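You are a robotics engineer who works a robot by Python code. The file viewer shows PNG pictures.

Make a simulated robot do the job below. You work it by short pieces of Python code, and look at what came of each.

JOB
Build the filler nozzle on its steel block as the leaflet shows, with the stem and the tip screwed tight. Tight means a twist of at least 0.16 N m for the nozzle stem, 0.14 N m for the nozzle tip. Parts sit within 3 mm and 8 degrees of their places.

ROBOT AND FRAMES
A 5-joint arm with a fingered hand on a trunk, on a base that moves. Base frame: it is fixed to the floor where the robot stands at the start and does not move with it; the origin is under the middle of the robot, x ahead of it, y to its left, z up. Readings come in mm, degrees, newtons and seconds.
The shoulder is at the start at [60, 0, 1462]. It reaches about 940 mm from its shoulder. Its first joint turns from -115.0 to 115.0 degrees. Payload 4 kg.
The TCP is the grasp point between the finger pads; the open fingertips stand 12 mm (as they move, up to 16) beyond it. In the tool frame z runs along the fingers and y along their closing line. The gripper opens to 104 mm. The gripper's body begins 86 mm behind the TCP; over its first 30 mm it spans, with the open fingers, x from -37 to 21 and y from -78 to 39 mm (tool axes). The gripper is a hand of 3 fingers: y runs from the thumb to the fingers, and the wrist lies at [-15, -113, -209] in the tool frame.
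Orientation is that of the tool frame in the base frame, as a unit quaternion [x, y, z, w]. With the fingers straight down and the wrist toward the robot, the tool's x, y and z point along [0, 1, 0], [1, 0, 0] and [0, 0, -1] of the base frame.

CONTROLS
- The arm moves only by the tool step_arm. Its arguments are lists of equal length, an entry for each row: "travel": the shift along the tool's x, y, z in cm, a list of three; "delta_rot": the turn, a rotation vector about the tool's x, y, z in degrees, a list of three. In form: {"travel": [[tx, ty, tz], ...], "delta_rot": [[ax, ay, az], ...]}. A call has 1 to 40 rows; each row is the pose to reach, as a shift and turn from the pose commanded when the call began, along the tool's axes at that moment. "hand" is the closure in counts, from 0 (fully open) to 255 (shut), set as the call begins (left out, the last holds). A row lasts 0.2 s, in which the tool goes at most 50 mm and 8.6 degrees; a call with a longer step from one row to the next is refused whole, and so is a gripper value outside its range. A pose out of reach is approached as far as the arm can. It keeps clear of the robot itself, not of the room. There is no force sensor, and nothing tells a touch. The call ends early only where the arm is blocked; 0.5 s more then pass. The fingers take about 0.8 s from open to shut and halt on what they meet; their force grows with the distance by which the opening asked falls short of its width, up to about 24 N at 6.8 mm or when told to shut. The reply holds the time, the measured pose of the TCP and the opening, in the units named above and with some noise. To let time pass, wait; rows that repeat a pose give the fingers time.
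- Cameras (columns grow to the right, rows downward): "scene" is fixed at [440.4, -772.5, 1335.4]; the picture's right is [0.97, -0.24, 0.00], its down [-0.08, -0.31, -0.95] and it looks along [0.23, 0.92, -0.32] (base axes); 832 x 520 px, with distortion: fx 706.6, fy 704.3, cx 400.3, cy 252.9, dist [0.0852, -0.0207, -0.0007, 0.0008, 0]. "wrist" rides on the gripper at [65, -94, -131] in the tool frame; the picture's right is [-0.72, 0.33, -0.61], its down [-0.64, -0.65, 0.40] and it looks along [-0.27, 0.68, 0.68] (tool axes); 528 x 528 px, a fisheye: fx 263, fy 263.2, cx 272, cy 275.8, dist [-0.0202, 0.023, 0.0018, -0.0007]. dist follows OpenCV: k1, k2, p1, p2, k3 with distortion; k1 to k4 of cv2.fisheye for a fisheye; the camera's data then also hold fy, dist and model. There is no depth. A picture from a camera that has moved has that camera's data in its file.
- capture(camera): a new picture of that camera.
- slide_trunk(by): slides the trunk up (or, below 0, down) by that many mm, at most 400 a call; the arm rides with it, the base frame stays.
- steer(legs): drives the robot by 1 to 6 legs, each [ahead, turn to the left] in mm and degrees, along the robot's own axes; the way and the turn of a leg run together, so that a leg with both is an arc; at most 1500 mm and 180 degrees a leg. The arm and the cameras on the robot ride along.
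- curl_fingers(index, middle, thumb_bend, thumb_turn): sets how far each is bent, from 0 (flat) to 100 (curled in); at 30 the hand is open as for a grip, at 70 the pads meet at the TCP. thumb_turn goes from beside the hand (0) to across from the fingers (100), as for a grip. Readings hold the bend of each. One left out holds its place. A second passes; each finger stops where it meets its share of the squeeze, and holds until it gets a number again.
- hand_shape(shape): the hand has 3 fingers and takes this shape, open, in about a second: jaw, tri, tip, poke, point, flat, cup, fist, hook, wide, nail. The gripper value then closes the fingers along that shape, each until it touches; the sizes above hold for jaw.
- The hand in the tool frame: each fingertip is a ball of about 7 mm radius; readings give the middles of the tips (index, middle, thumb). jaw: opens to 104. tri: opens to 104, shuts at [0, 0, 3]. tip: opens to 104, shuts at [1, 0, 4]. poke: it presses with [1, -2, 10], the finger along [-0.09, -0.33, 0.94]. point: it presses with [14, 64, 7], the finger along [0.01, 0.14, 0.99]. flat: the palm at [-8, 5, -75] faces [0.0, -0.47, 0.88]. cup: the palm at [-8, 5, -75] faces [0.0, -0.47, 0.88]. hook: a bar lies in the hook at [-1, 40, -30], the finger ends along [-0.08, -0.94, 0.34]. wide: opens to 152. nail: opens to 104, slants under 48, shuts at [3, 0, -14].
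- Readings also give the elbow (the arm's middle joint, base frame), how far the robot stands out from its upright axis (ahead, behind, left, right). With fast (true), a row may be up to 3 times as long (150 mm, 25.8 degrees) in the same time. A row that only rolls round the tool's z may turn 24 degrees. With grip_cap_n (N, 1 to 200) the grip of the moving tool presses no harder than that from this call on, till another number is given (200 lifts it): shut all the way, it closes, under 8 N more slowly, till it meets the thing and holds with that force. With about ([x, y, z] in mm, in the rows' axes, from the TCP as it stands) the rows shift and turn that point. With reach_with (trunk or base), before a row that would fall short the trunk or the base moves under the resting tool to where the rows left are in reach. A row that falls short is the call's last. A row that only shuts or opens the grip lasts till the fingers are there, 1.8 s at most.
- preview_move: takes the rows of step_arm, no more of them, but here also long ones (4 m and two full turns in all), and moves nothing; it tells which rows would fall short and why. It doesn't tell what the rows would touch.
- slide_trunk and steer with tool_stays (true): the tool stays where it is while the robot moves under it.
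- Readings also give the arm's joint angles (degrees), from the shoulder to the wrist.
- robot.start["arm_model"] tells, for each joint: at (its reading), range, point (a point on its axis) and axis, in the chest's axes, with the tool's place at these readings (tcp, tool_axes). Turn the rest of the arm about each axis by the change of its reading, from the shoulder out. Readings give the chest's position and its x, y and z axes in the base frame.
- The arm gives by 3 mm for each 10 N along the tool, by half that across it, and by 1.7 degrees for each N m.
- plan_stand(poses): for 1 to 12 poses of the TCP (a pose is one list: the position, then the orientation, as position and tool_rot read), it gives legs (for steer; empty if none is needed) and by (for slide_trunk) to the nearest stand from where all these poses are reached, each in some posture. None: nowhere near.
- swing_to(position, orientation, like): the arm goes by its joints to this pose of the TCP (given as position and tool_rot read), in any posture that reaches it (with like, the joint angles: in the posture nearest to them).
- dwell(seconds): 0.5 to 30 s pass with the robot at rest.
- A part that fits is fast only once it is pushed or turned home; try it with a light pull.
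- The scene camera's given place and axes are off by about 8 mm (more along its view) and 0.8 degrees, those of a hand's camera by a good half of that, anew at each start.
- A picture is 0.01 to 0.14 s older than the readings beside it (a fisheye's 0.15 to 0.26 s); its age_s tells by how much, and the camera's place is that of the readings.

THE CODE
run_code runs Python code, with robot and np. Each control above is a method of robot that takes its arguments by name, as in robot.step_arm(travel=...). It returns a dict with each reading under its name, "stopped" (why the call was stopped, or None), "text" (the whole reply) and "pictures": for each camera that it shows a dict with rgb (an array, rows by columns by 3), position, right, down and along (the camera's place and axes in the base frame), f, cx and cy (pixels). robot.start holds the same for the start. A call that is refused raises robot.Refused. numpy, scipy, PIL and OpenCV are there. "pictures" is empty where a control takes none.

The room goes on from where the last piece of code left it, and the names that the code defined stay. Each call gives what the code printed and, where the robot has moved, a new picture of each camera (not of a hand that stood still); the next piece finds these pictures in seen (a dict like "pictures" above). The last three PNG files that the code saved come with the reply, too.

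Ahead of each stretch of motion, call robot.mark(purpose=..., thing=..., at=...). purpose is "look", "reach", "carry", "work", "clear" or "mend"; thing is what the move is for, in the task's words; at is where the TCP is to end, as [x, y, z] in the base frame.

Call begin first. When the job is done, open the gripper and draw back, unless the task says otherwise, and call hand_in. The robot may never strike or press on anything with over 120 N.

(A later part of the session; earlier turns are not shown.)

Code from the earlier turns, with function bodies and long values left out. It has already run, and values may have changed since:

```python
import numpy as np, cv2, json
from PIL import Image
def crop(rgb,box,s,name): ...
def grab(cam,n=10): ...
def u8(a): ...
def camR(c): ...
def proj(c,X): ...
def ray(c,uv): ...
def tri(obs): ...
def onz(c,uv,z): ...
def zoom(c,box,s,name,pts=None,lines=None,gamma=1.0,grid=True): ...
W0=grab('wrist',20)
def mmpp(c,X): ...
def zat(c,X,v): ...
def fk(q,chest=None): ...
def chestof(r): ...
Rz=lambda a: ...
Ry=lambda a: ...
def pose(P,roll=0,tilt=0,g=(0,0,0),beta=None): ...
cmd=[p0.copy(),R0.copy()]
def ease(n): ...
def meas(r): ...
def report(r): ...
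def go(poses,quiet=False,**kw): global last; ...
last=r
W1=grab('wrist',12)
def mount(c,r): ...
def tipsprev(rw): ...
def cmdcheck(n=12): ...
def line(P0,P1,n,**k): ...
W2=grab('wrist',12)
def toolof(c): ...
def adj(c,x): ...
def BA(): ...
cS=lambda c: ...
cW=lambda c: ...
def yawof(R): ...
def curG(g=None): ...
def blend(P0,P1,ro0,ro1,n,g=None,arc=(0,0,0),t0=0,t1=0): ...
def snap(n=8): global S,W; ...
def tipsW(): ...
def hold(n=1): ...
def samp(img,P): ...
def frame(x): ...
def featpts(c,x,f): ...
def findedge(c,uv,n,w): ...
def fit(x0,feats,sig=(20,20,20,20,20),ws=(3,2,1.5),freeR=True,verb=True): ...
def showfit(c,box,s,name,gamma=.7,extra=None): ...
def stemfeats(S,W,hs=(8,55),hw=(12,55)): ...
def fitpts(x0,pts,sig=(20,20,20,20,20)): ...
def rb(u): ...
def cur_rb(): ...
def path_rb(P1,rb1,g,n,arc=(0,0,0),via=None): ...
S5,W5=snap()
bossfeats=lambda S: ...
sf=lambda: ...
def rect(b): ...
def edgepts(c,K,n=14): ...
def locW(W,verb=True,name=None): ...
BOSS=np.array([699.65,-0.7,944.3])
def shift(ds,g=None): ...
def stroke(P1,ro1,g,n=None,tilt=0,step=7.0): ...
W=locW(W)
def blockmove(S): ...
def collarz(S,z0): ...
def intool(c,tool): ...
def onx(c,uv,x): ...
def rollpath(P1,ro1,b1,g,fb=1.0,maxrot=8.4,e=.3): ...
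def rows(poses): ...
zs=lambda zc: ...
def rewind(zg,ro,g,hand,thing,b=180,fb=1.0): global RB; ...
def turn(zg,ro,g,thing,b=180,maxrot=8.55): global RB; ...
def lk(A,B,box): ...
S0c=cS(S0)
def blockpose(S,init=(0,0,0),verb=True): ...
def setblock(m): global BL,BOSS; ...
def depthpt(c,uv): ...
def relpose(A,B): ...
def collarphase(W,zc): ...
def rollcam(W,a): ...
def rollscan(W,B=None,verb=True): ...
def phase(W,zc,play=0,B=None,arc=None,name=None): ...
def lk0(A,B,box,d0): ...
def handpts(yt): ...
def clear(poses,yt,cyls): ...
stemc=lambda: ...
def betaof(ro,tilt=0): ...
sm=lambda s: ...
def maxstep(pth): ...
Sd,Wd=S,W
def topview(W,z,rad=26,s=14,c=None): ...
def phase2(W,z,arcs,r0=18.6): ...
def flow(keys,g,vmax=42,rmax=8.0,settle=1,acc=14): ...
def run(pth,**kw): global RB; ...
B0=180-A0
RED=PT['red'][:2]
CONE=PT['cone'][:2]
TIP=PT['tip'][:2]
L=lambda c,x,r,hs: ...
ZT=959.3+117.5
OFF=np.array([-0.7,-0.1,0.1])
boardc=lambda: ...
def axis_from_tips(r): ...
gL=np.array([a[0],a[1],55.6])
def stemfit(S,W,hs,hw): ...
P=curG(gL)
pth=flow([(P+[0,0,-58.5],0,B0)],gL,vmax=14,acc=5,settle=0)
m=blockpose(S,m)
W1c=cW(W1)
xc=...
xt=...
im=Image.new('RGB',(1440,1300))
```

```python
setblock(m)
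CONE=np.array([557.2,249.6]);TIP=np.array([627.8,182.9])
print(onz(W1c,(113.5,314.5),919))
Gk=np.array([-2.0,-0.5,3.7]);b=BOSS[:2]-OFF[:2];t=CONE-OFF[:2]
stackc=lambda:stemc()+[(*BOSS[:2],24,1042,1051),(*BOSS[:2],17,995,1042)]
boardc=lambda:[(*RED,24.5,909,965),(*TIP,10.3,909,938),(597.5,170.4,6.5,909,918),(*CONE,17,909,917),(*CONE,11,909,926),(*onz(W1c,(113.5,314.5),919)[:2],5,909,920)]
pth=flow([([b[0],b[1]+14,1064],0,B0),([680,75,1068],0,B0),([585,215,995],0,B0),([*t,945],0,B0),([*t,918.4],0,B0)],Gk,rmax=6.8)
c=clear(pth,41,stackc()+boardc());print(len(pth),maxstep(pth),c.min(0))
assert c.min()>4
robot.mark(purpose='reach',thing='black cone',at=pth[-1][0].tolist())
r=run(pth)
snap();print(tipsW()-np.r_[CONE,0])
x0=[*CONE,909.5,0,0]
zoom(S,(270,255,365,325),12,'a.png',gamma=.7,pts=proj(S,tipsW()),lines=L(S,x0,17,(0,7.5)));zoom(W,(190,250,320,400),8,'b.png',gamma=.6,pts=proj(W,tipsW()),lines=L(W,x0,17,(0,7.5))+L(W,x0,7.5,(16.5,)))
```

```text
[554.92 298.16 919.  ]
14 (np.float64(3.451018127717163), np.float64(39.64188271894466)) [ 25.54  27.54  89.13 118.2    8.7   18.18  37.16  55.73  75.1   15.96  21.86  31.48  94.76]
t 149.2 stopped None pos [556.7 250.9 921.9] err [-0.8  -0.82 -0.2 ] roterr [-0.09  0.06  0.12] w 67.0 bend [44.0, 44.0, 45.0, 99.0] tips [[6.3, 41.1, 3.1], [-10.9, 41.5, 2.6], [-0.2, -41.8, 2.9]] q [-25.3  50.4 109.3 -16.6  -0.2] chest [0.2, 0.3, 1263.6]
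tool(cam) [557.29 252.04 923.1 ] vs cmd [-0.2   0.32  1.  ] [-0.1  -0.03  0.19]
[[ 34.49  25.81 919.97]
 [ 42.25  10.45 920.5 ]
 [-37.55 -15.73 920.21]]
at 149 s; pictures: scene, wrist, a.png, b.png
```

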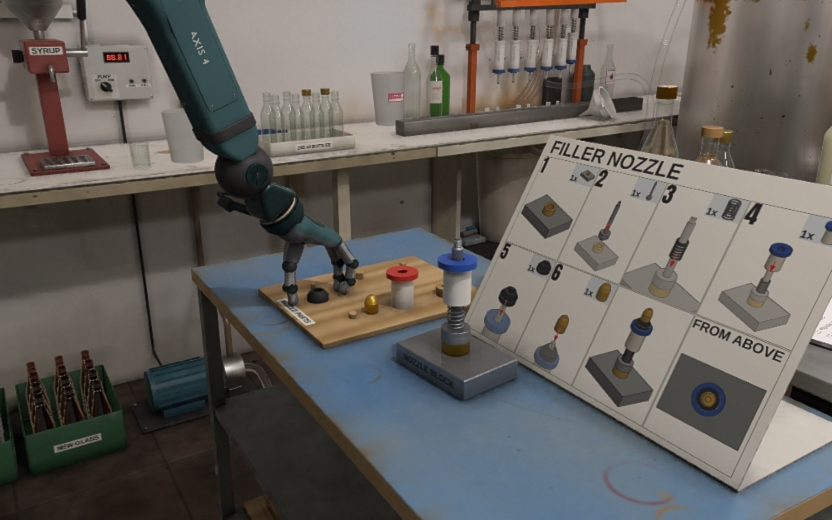

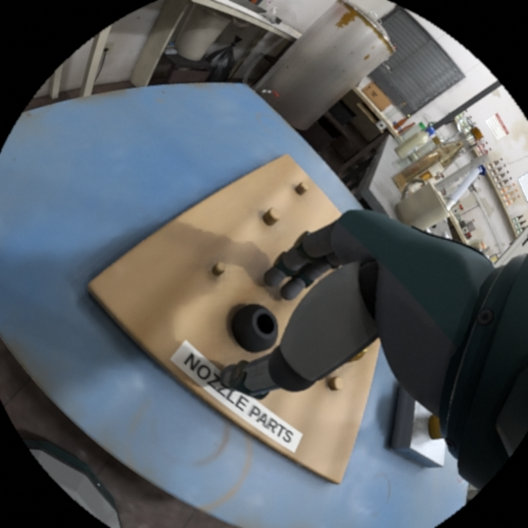

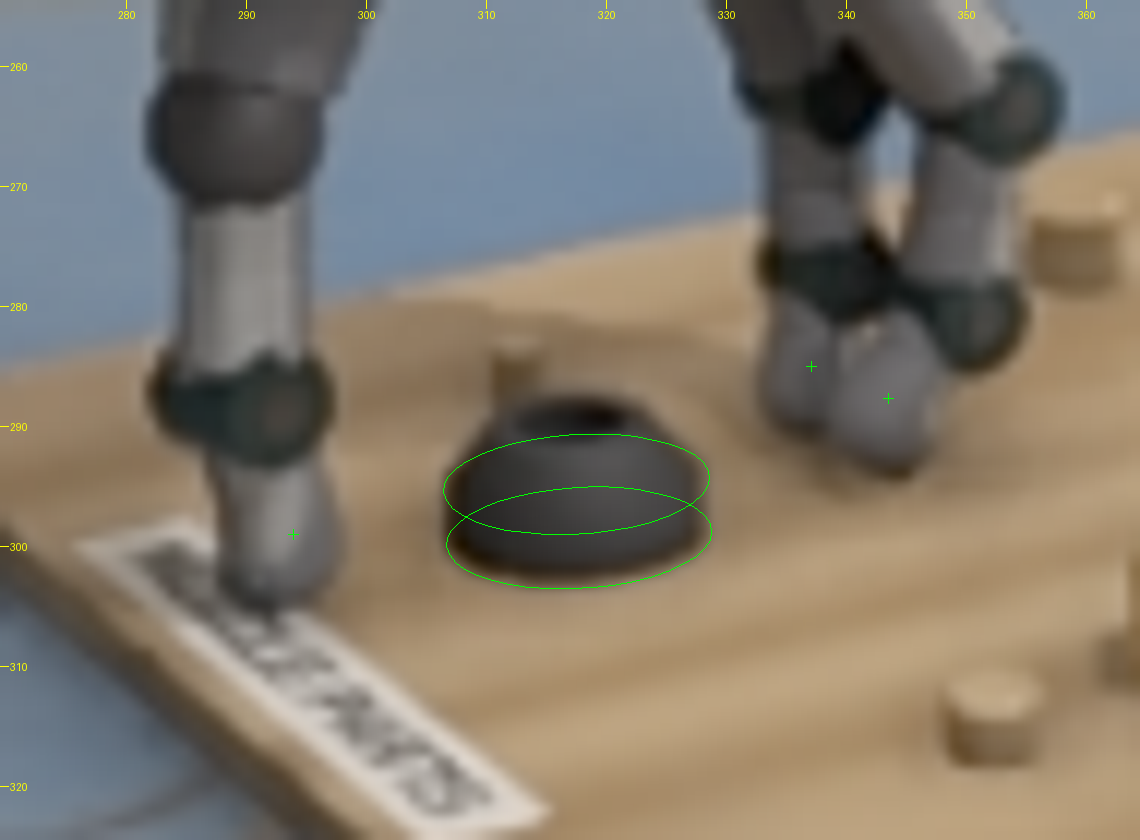

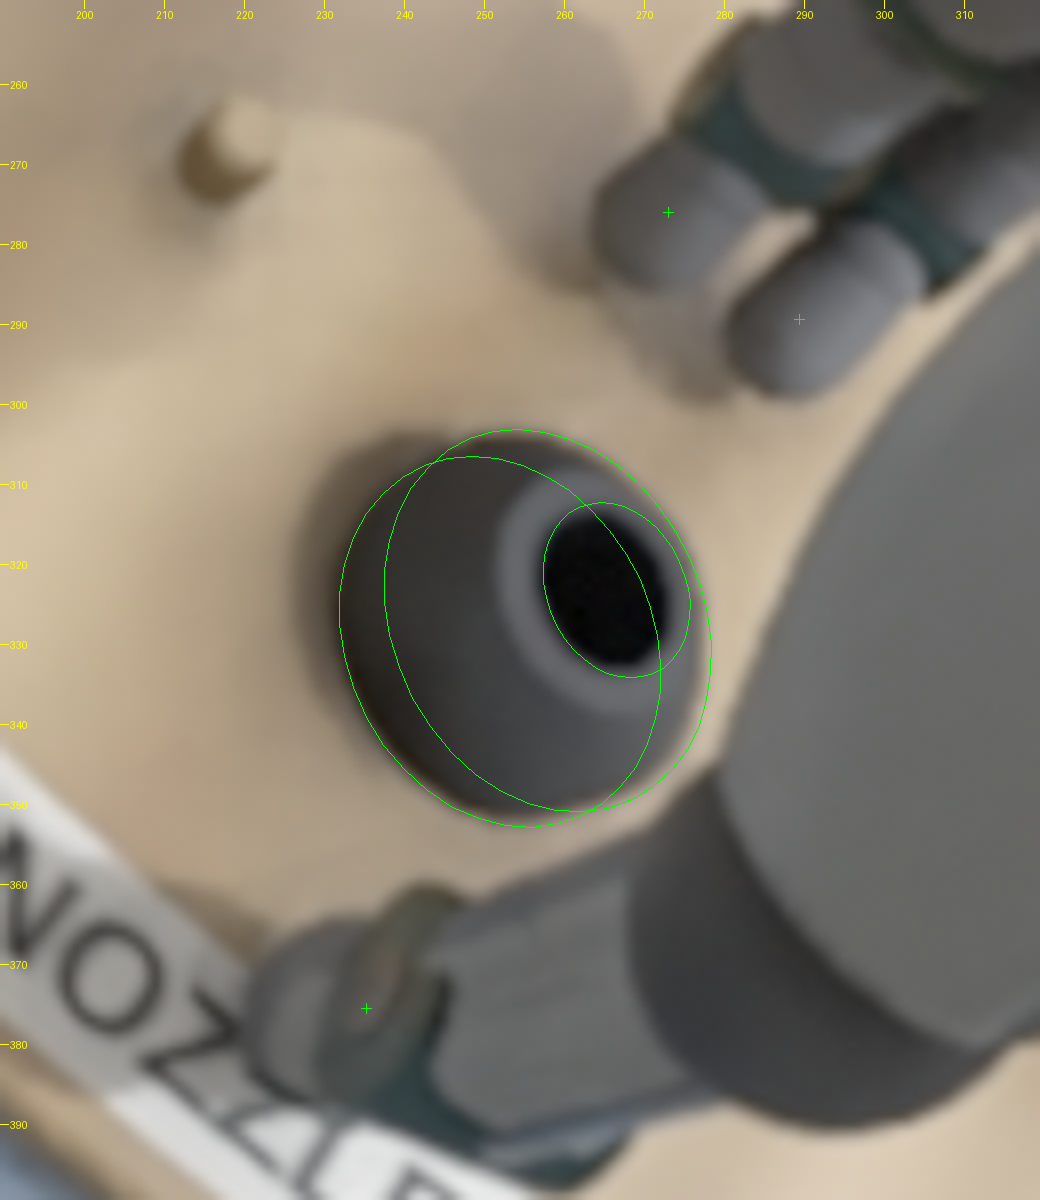

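```python
P=curG(Gk);l=pose(P+[0,0,-1.6],g=Gk)
r=go([l]*5,hand=255,grip_cap_n=10)
a=axis_from_tips(r);print(a)
assert 18<a[2]<26
P=curG(Gk)
pth=flow([(P+[0,0,40],0,B0)],Gk,acc=6)
robot.mark(purpose='carry',thing='black cone',at=pth[-1][0].tolist())
r=run(pth)
snap();a=axis_from_tips(r);print(a)
p,R=W['tool'];x0=[*(cmd[0]+OFF+cmd[1]@[a[0],a[1],11.2]),0,0]
zoom(S,(280,235,355,310),12,'a.png',gamma=.7,pts=proj(S,tipsW()),lines=L(S,x0,17,(0,7.5)));zoom(W,(190,250,320,400),8,'b.png',gamma=.6,pts=proj(W,tipsW()),lines=L(W,x0,17,(0,7.5))+L(W,x0,7,(16.5,)))
```

```text
t 150.6 stopped None pos [556.4 251.3 922.2] err [-1.1  -0.42  1.7 ] roterr [ 0.04 -0.16  0.12] w 41.0 bend [52.0, 57.0, 53.0, 100.0] tips [[6.1, 29.9, 4.2], [-10.7, 23.6, 3.2], [-0.2, -28.1, 2.3]] q [-25.3  50.4 109.3 -16.8  -0.1] chest [-0.2, 0.1, 1263.6]
[-0.74  0.07 28.11]
Traceback (most recent call last):
  File "code58", line 5, in <module>
    assert 18<a[2]<26
           ^^^^^^^^^^
AssertionError
at 151 s; pictures: scene, wrist
```

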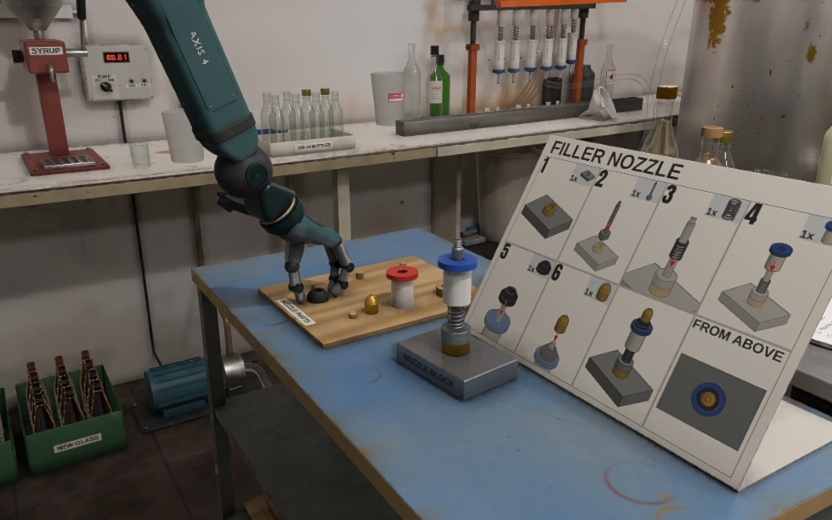

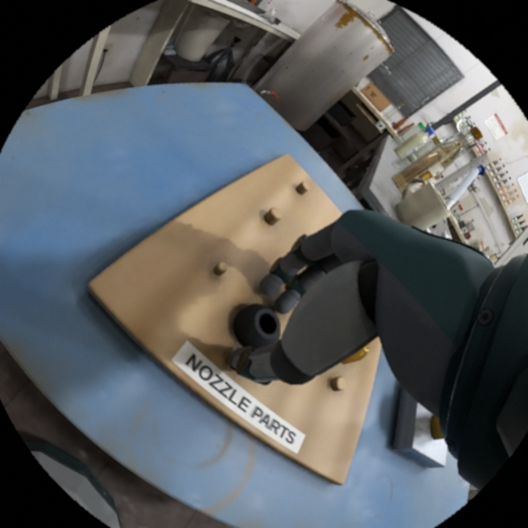

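```python
P=curG(Gk);l=pose(P+[0,0,1.5],g=Gk)
r=go([l]*4,hand=255,grip_cap_n=10)
a=axis_from_tips(r);print(a)
snap()
x0=[*CONE,909.5,0,0]
zoom(S,(280,265,355,315),16,'a.png',gamma=.6,pts=proj(S,tipsW()));zoom(W,(210,270,310,390),9,'b.png',gamma=.5,pts=proj(W,tipsW()))
```

```text
t 151.9 stopped None pos [556.1 251.1 923. ] err [-1.4  -0.62  1.  ] roterr [0.01 0.   0.12] w 24.9 bend [61.0, 61.0, 59.0, 100.0] tips [[6.7, 18.7, 4.3], [-11.9, 18.8, 4.7], [1.3, -22.7, 2.8]] q [-25.3  50.4 109.3 -16.6  -0.2] chest [-0.2, 0.2, 1263.6]
[-2.41 -1.1  21.92]
tool(cam) [556.64 251.75 921.46] vs cmd [-0.86  0.03 -0.54] [-0.1  -0.06  0.1 ]
at 152 s; pictures: scene, wrist, a.png, b.png
```

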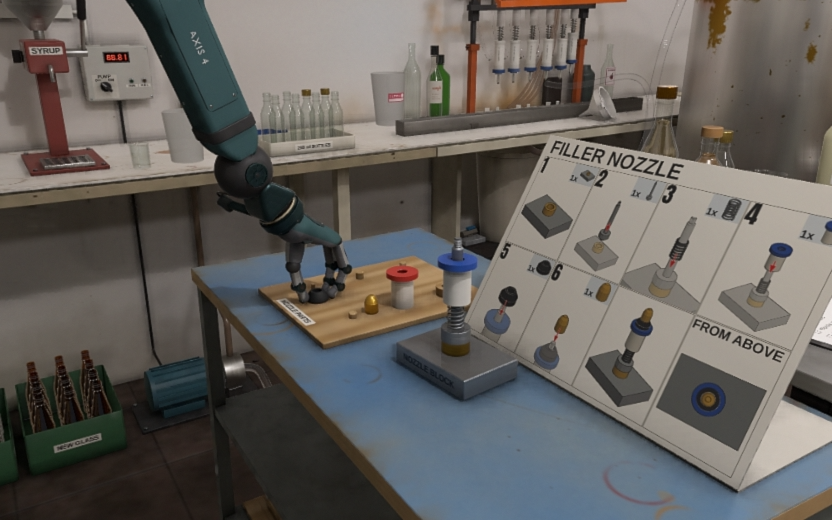

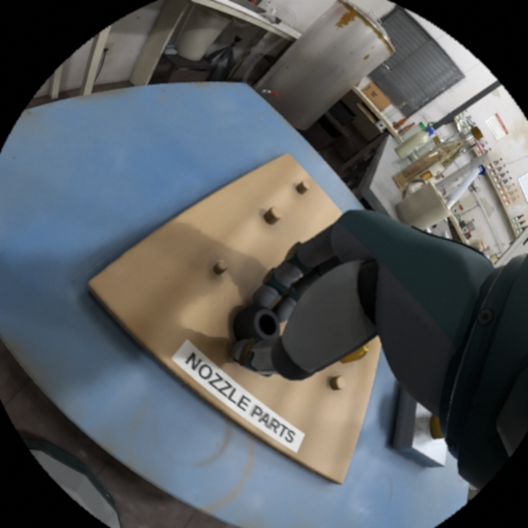

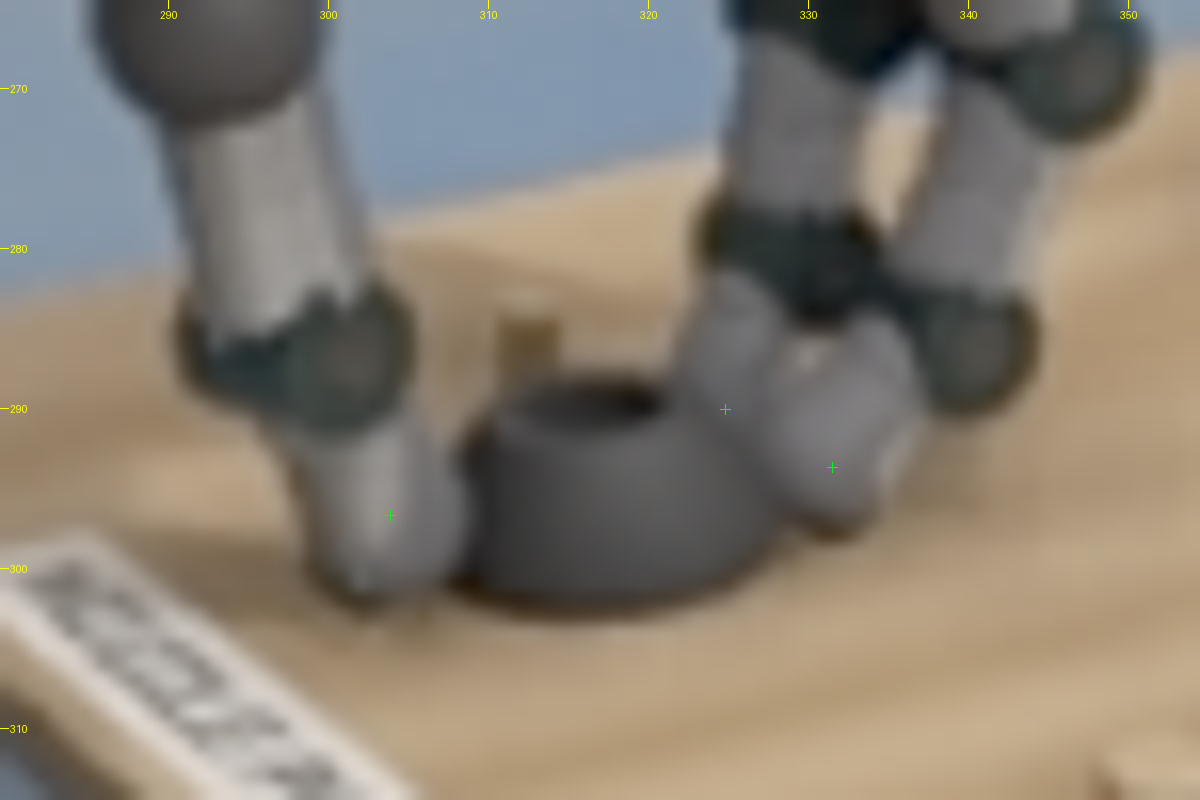

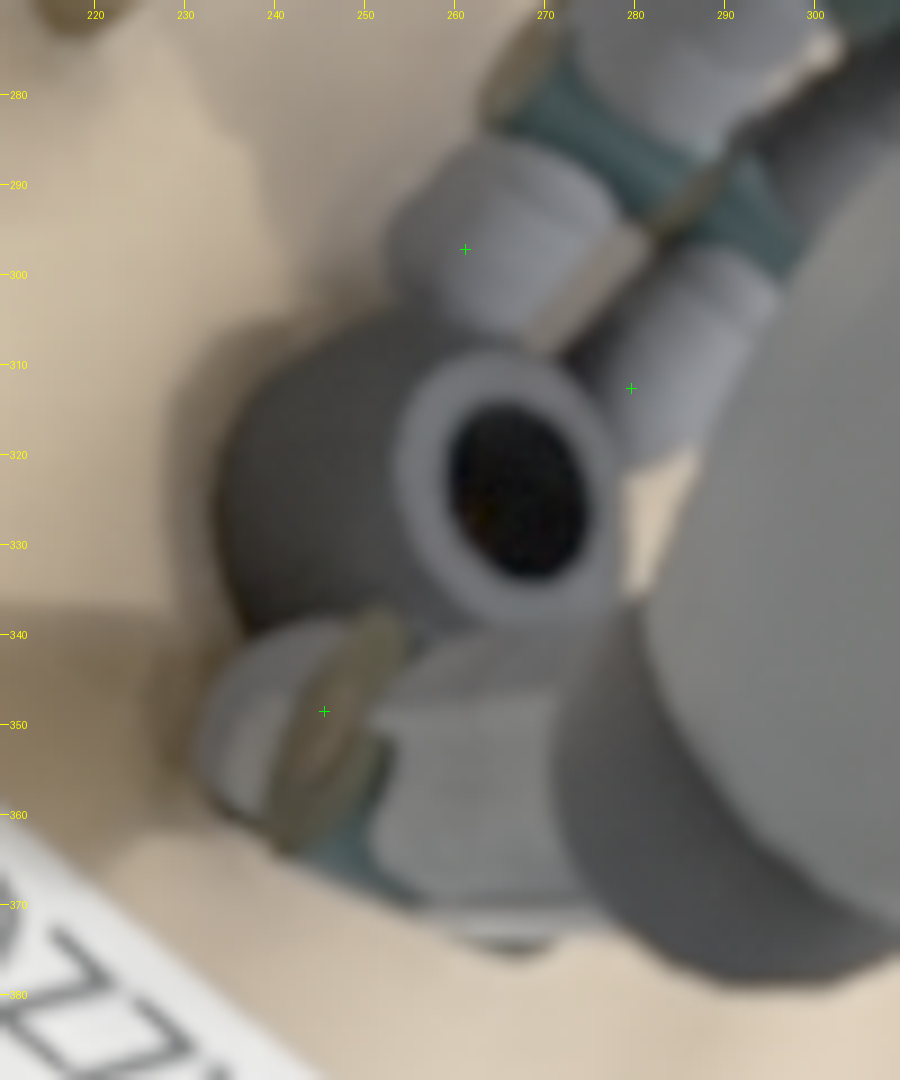

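```python
P=curG(Gk);RB=[0,B0]
pth=flow([(P+[0,0,40],0,B0)],Gk,acc=5,vmax=12)
robot.mark(purpose='carry',thing='black cone',at=pth[-1][0].tolist())
r=run(pth)
snap();a=axis_from_tips(r);print(a)
p,R=W['tool'];x0=[*(cmd[0]+OFF+cmd[1]@[a[0],a[1],12.6]),0,0]
zoom(S,(280,235,355,310),12,'a.png',gamma=.7,pts=proj(S,tipsW()),lines=L(S,x0,17,(0,7.5)));zoom(W,(210,270,310,390),9,'b.png',gamma=.5,pts=proj(W,tipsW()),lines=L(W,x0,17,(0,))+L(W,x0,7,(16.5,)))
```

```text
t 153.4 stopped None pos [557.  252.1 962.3] err [-0.5   0.38  0.3 ] roterr [-0.05 -0.09  0.12] w 24.2 bend [61.0, 61.0, 59.0, 100.0] tips [[6.7, 18.7, 4.3], [-11.9, 18.8, 4.7], [-0.2, -22.9, 2.6]] q [-25.3  44.4 111.4 -12.8  -0.2] chest [0.1, 0.3, 1263.6]
tool(cam) [557.   251.34 962.78] vs cmd [-0.5  -0.38  0.78] [-0.06 -0.08  0.15]
[-2.41 -1.1  21.92]
at 153 s; pictures: scene, wrist, a.png, b.png
```

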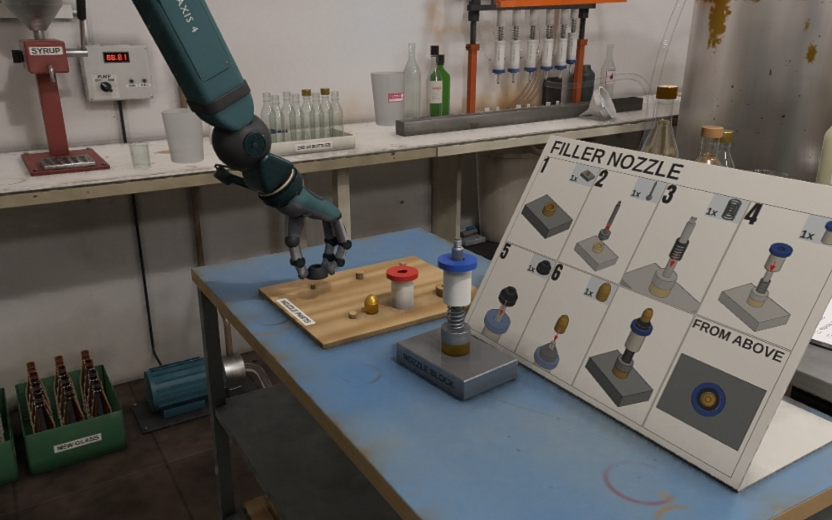

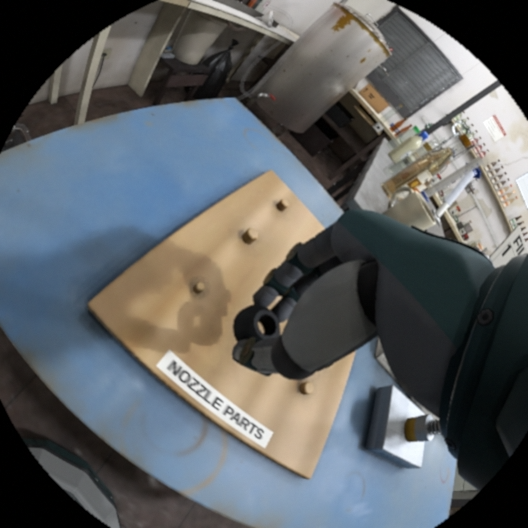

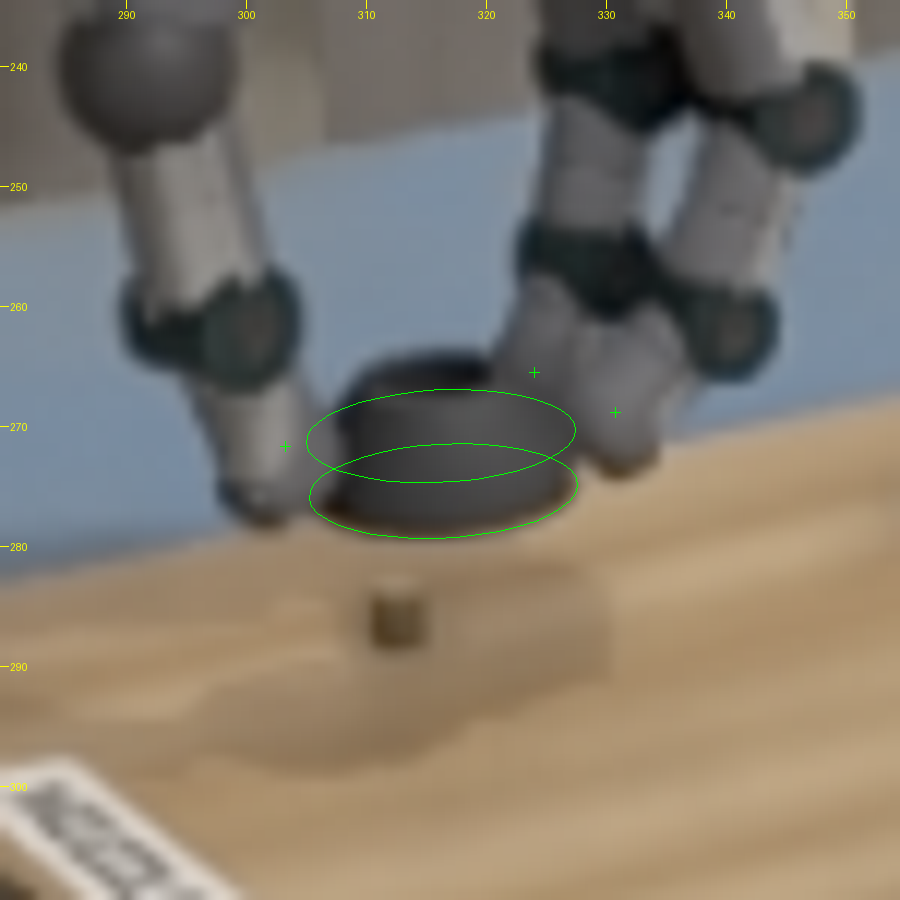

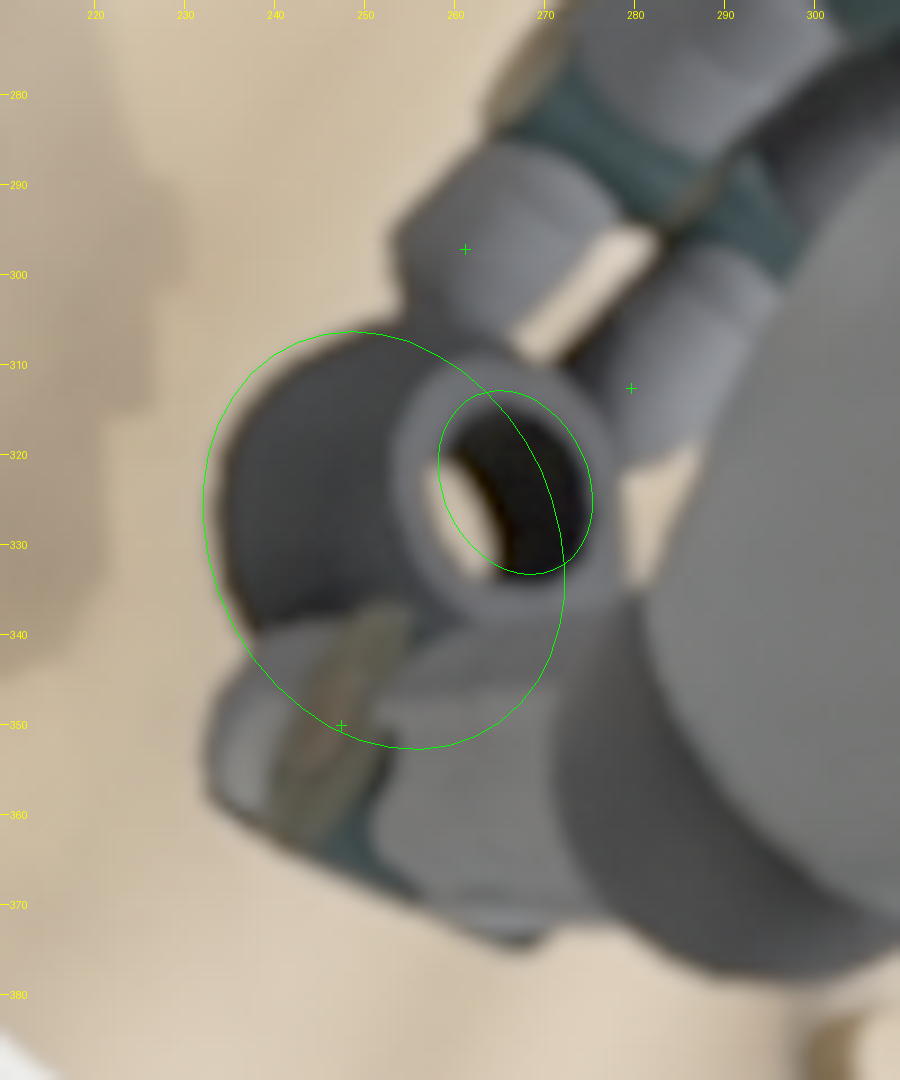

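```python
gK=np.array([-2.4,-1.4,12.2]);b=BOSS[:2]-OFF[:2]
pth=flow([([600,185,1035],0,B0),([672,48,1097],0,B0),([*b,ZT+6],0,B0)],gK,rmax=6.8,acc=9)
c=clear(pth,21,stackc()+[(*RED,24.5,909,965)]);print(len(pth),maxstep(pth),c.min(0),[np.round(p+R@gK).tolist() for p,R in pth]);assert c.min()>4
robot.mark(purpose='carry',thing='black cone',at=[*b,1062])
r=run(pth)
snap(12)
x0=[*BOSS[:2],ZT+6,0,0];xst=[*BOSS[:2],959.3,0,0]
xs=fit([*BOSS[:2],1050.4,0,0],[(S,('side',7,2,11,6,(1,-1))),(S,('side',16.8,-50,-15,8,(1,-1))),(S,('rim',23.7,0,120,240,10)),(W,('rim',23.7,0,-100,60,20))],sig=(3,3,1,.01,.01),ws=(2.5,1.5))
xk=fit(x0,[(S,('rim',16.8,0,-70,70,14)),(S,('rim',10,16.3,110,250,8)),(W,('rim',16.8,0,-100,-10,10)),(W,('rim',10,16.3,-90,110,20)),(W,('rim',7,16.3,-180,180,20))],sig=(3,3,3,2,2),ws=(2.5,1.5))
print(xk[:2]-xs[:2])
zoom(S,(420,200,500,280),12,'a.png',gamma=.6,lines=L(S,xk,16.8,(0,))+L(S,xk,10,(16.3,))+L(S,xs,23.7,(0,)));zoom(W,(180,280,300,390),9,'b.png',gamma=.6,lines=L(W,xk,16.8,(0,))+L(W,xk,10,(16.3,))+L(W,xk,7,(16.3,))+L(W,xs,23.7,(0,))+L(W,xs,5,(26.4,)))
```

```text
15 (np.float64(3.3867259456830117), np.float64(40.690345239587536)) [ 22.76  13.71 125.32 154.79  33.51  43.04  60.76  99.  ] [[560.0, 246.0, 957.0], [565.0, 238.0, 971.0], [574.0, 226.0, 991.0], [587.0, 206.0, 1015.0], [603.0, 179.0, 1039.0], [620.0, 148.0, 1060.0], [637.0, 117.0, 1077.0], [651.0, 87.0, 1089.0], [665.0, 61.0, 1096.0], [677.0, 39.0, 1097.0], [686.0, 22.0, 1093.0], [693.0, 10.0, 1089.0], [698.0, 2.0, 1085.0], [700.0, -2.0, 1083.0], [700.0, -2.0, 1083.0]]
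t 156.6 stopped None pos [ 701.5    1.4 1095.4] err [0.11 0.53 0.4 ] roterr [-0.08 -0.4   0.28] w 26.5 bend [61.0, 61.0, 57.0, 100.0] tips [[6.7, 18.7, 4.3], [-10.8, 18.6, 3.8], [-0.2, -22.9, 2.6]] q [ 1.2 37.5 93.9 11.3 -0.2] chest [0.3, 0.2, 1263.6]
tool(cam) [ 701.39    2.47 1094.86] vs cmd [-0.    1.6  -0.14] [-0.02 -0.32  0.17]
fit [ 699.26   -0.93 1049.64   -0.      0.  ] dr [-0.18  0.57  0.    0.02] sd [0.1  0.12 0.17 0.01 0.01] rms 0.32936073220826917
fit [ 699.11   -0.68 1081.93    2.97   -1.36] dr [-0.01 -0.   -0.    0.03 -0.11] sd [0.28 0.15 0.12 1.13 0.63] rms 0.46383486263620527
[-0.15  0.25]
at 157 s; pictures: scene, wrist, a.png, b.png
```

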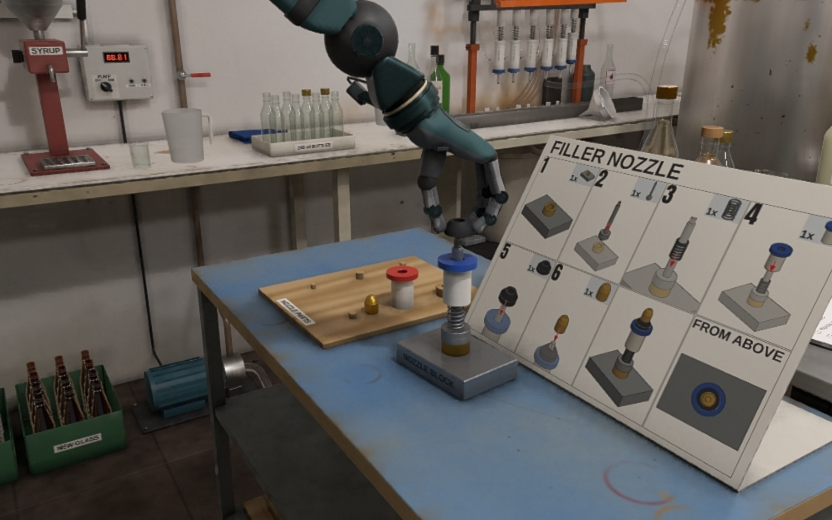

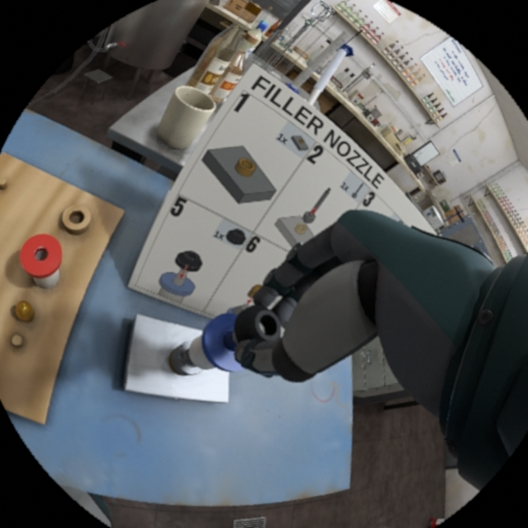

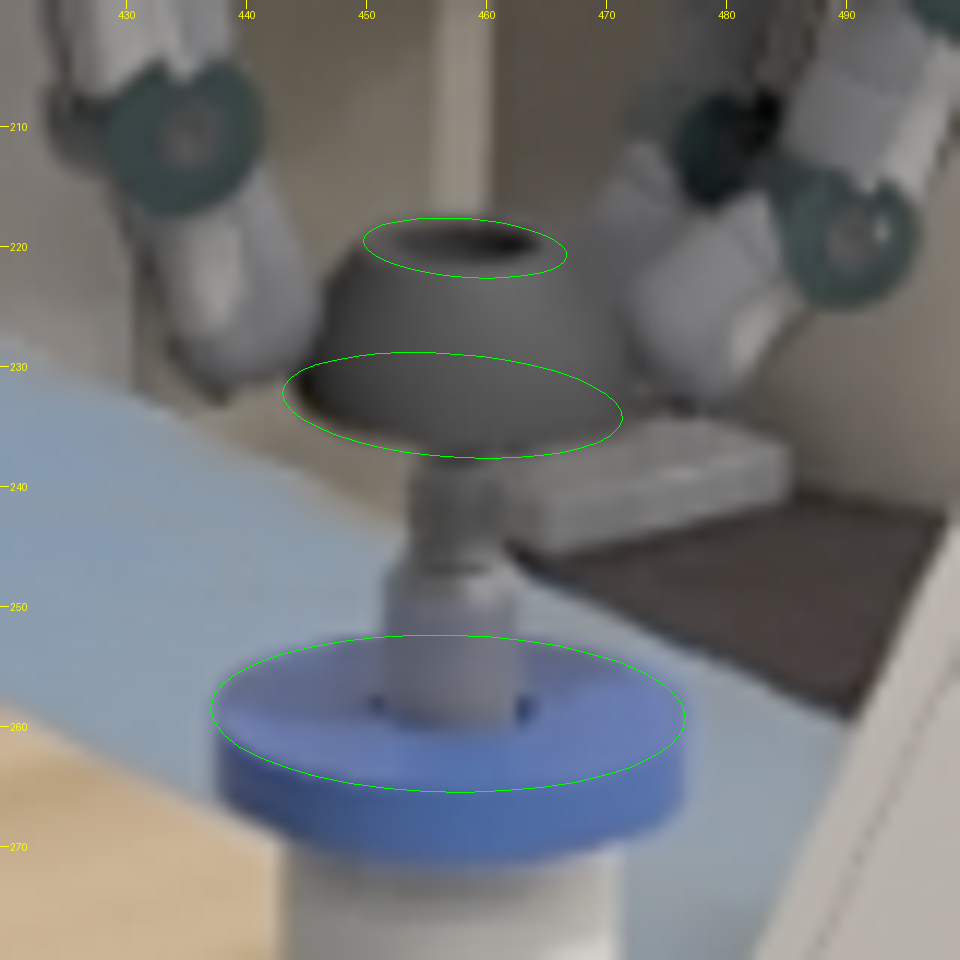

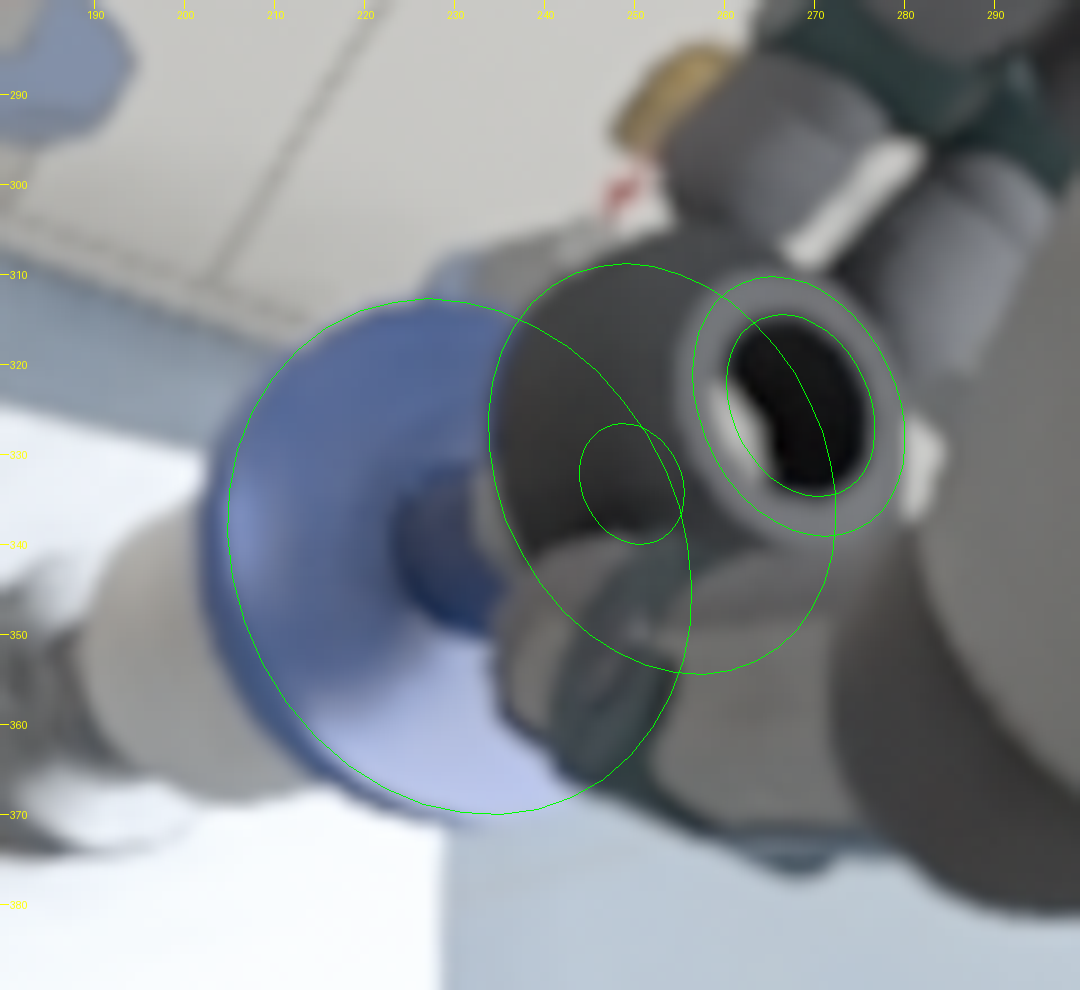

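```python
P=curG(gK)
pth=flow([(P+[0,-.3,-34.5],0,B0)],gK,vmax=5,acc=3,settle=1)
r=run(pth)
snap(12)
zoom(S,(420,215,500,295),12,'a.png',gamma=.6);zoom(W,(200,280,310,390),9,'b.png',gamma=.6)
```

```text
t 158.9 stopped None pos [ 700.4    1.  1061.5] err [-0.99  0.43  1.  ] roterr [-0.07  0.08  0.14] w 25.5 bend [62.0, 61.0, 58.0, 100.0] tips [[5.9, 18.0, 4.1], [-11.5, 17.8, 4.2], [0.8, -24.2, 2.7]] q [ 1.3 40.9 94.   8.2 -0.1] chest [-0.1, 0.4, 1263.6]
tool(cam) [ 701.55    0.75 1063.05] vs cmd [0.15 0.19 2.55] [-0.01  0.04  0.1 ]
at 159 s; pictures: scene, wrist, a.png, b.png
```

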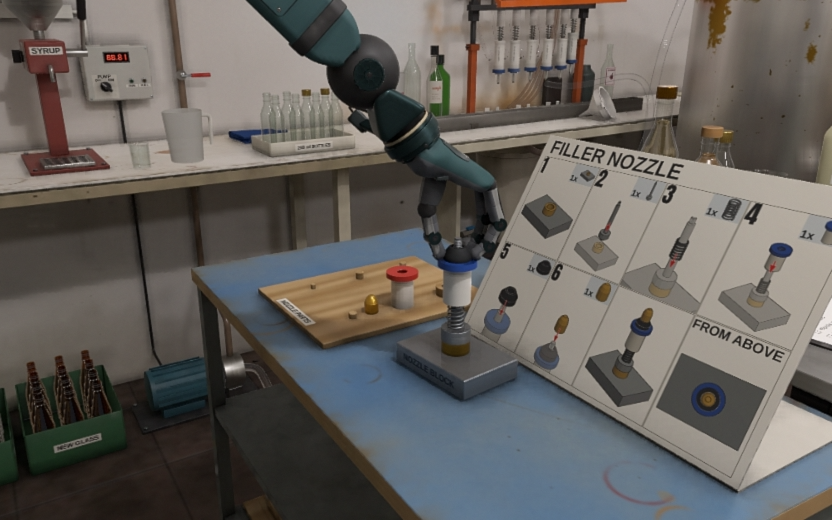

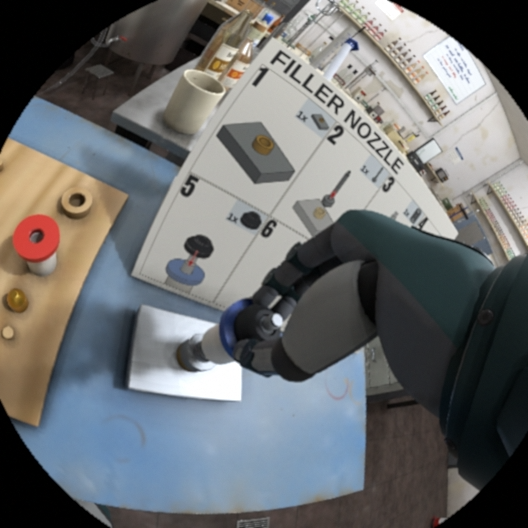

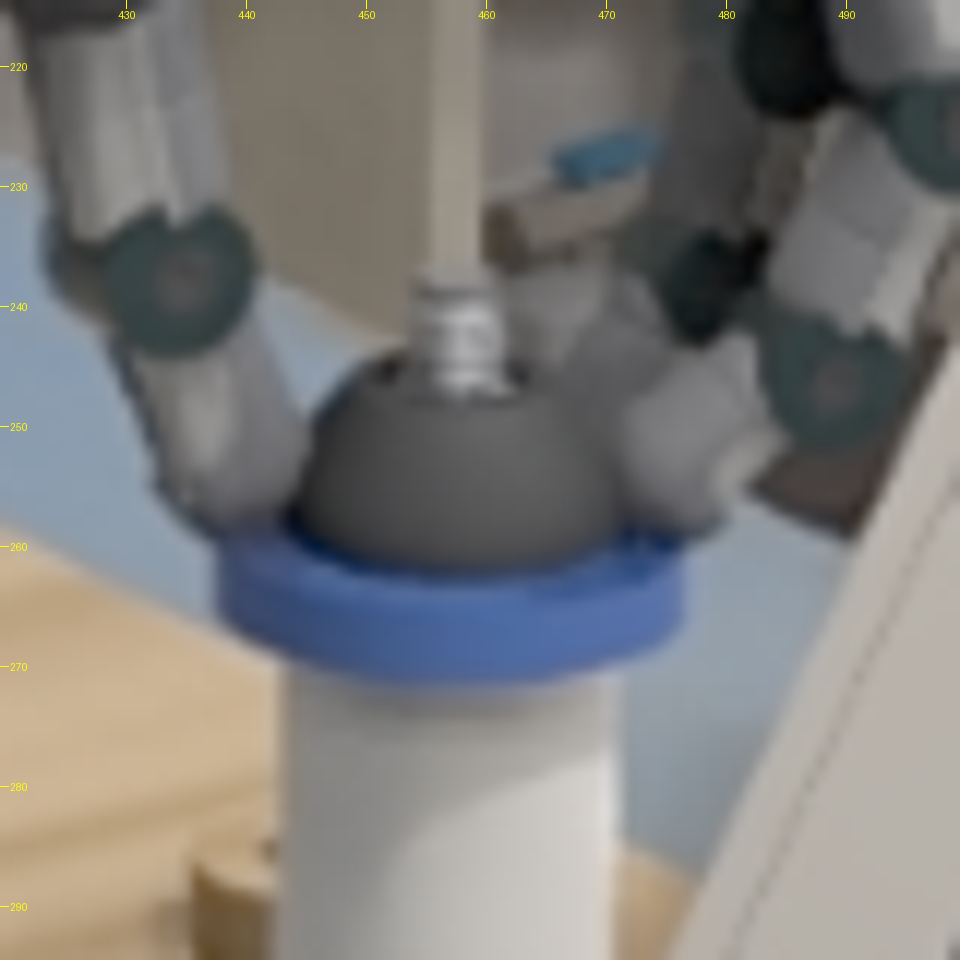

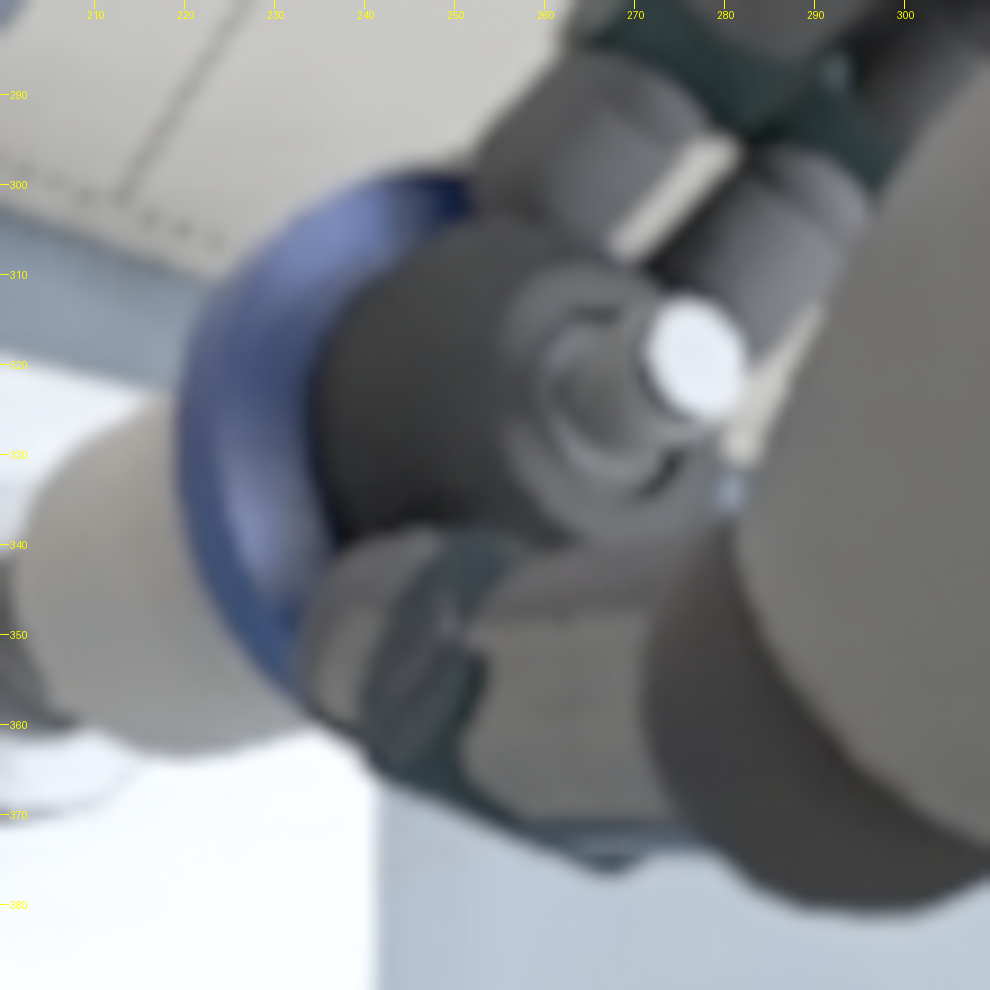

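```python
ck=intool(S,(cmd[0]+OFF+[0,0,1.7],cmd[1]))
print('tips',last['fingertips'])
zoom(S,(410,175,520,275),11,'a.png',gamma=.6,pts=proj(ck,handpts(18.3)[0][[18,23,29,35,36,41,47,53,0,5,11,17]]))
P=curG(gK);l=pose(P+[0,0,3],g=gK)
robot.mark(purpose='clear',thing='black cone',at=l[0].tolist())
r=go([l]*3,hand=150)
snap(12);m=blockpose(S,m);setblock(m);Sk=S
xk=fit([*BOSS[:2],1050,0,0],[(S,('rim',16.8,0,-70,70,14)),(S,('rim',10,16.3,110,140,4)),(S,('rim',10,16.3,220,250,4))],sig=(.3,.3,3,1,1),ws=(2,1.5))
zoom(S,(425,225,490,285),16,'b.png',gamma=.6,lines=L(S,xk,16.8,(0,))+L(S,xk,10,(16.3,))+L(S,[*BOSS[:2],ZT,0,0],4.7,(0,)))
zoom(Wd,(305,138,350,195),16,'c.png',gamma=.8,lines=L(Wd,[*BOSS[:2],ZT,0,0],4.8,(0,-5,-10)))
for ro in(-30,-35,-40,-45,-50,35,45):
    l=pose([*TIP,922.5],roll=ro,g=[-2,3,3.5]);print(ro,clear([l],20,[(*RED,24,957,965),(*RED,17,909,957),(597.5,170.4,6.5,909,918),(*TIP,200,900,909.6)])[0])
```

```text
tips [[5.9, 18.0, 4.1], [-11.5, 17.8, 4.2], [0.8, -24.2, 2.7]]
t 159.9 stopped None pos [ 700.2    0.6 1062.5] err [-1.19  0.03 -1.  ] roterr [-0.07  0.08  0.14] w 41.0 bend [53.0, 53.0, 54.0, 100.0] tips [[5.8, 28.1, 4.7], [-11.4, 28.6, 3.3], [-0.5, -29.1, 3.6]] q [ 1.2 40.7 94.1  8.3 -0.1] chest [0.2, 0.2, 1263.6]
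tool(cam) [ 700.97    1.63 1062.68] vs cmd [-0.42  1.06 -0.82] [-0.04  0.05  0.13]
block moved [-0.41 -0.9   0.93] cost 0.29820936293411643
fit [ 699.44   -1.64 1049.79    0.21    0.86] dr [-0.  0. -0.] sd [0.25 0.3  0.19 0.67 0.73] rms 0.14868750153818866
-30 [-8.94 -2.07 -0.08  3.11 99.  ]
-35 [-4.47  0.93  0.84  2.6  99.  ]
-40 [-0.43  3.09  1.94  2.07 99.  ]
-45 [ 3.78  5.54  2.7   1.52 99.  ]
-50 [ 7.67  8.31  3.43  0.94 99.  ]
35 [-5.99  0.72  8.24  2.41 99.  ]
45 [ 2.63  5.75 10.33  1.26 99.  ]
at 160 s; pictures: scene, wrist, a.png, b.png, c.png
```

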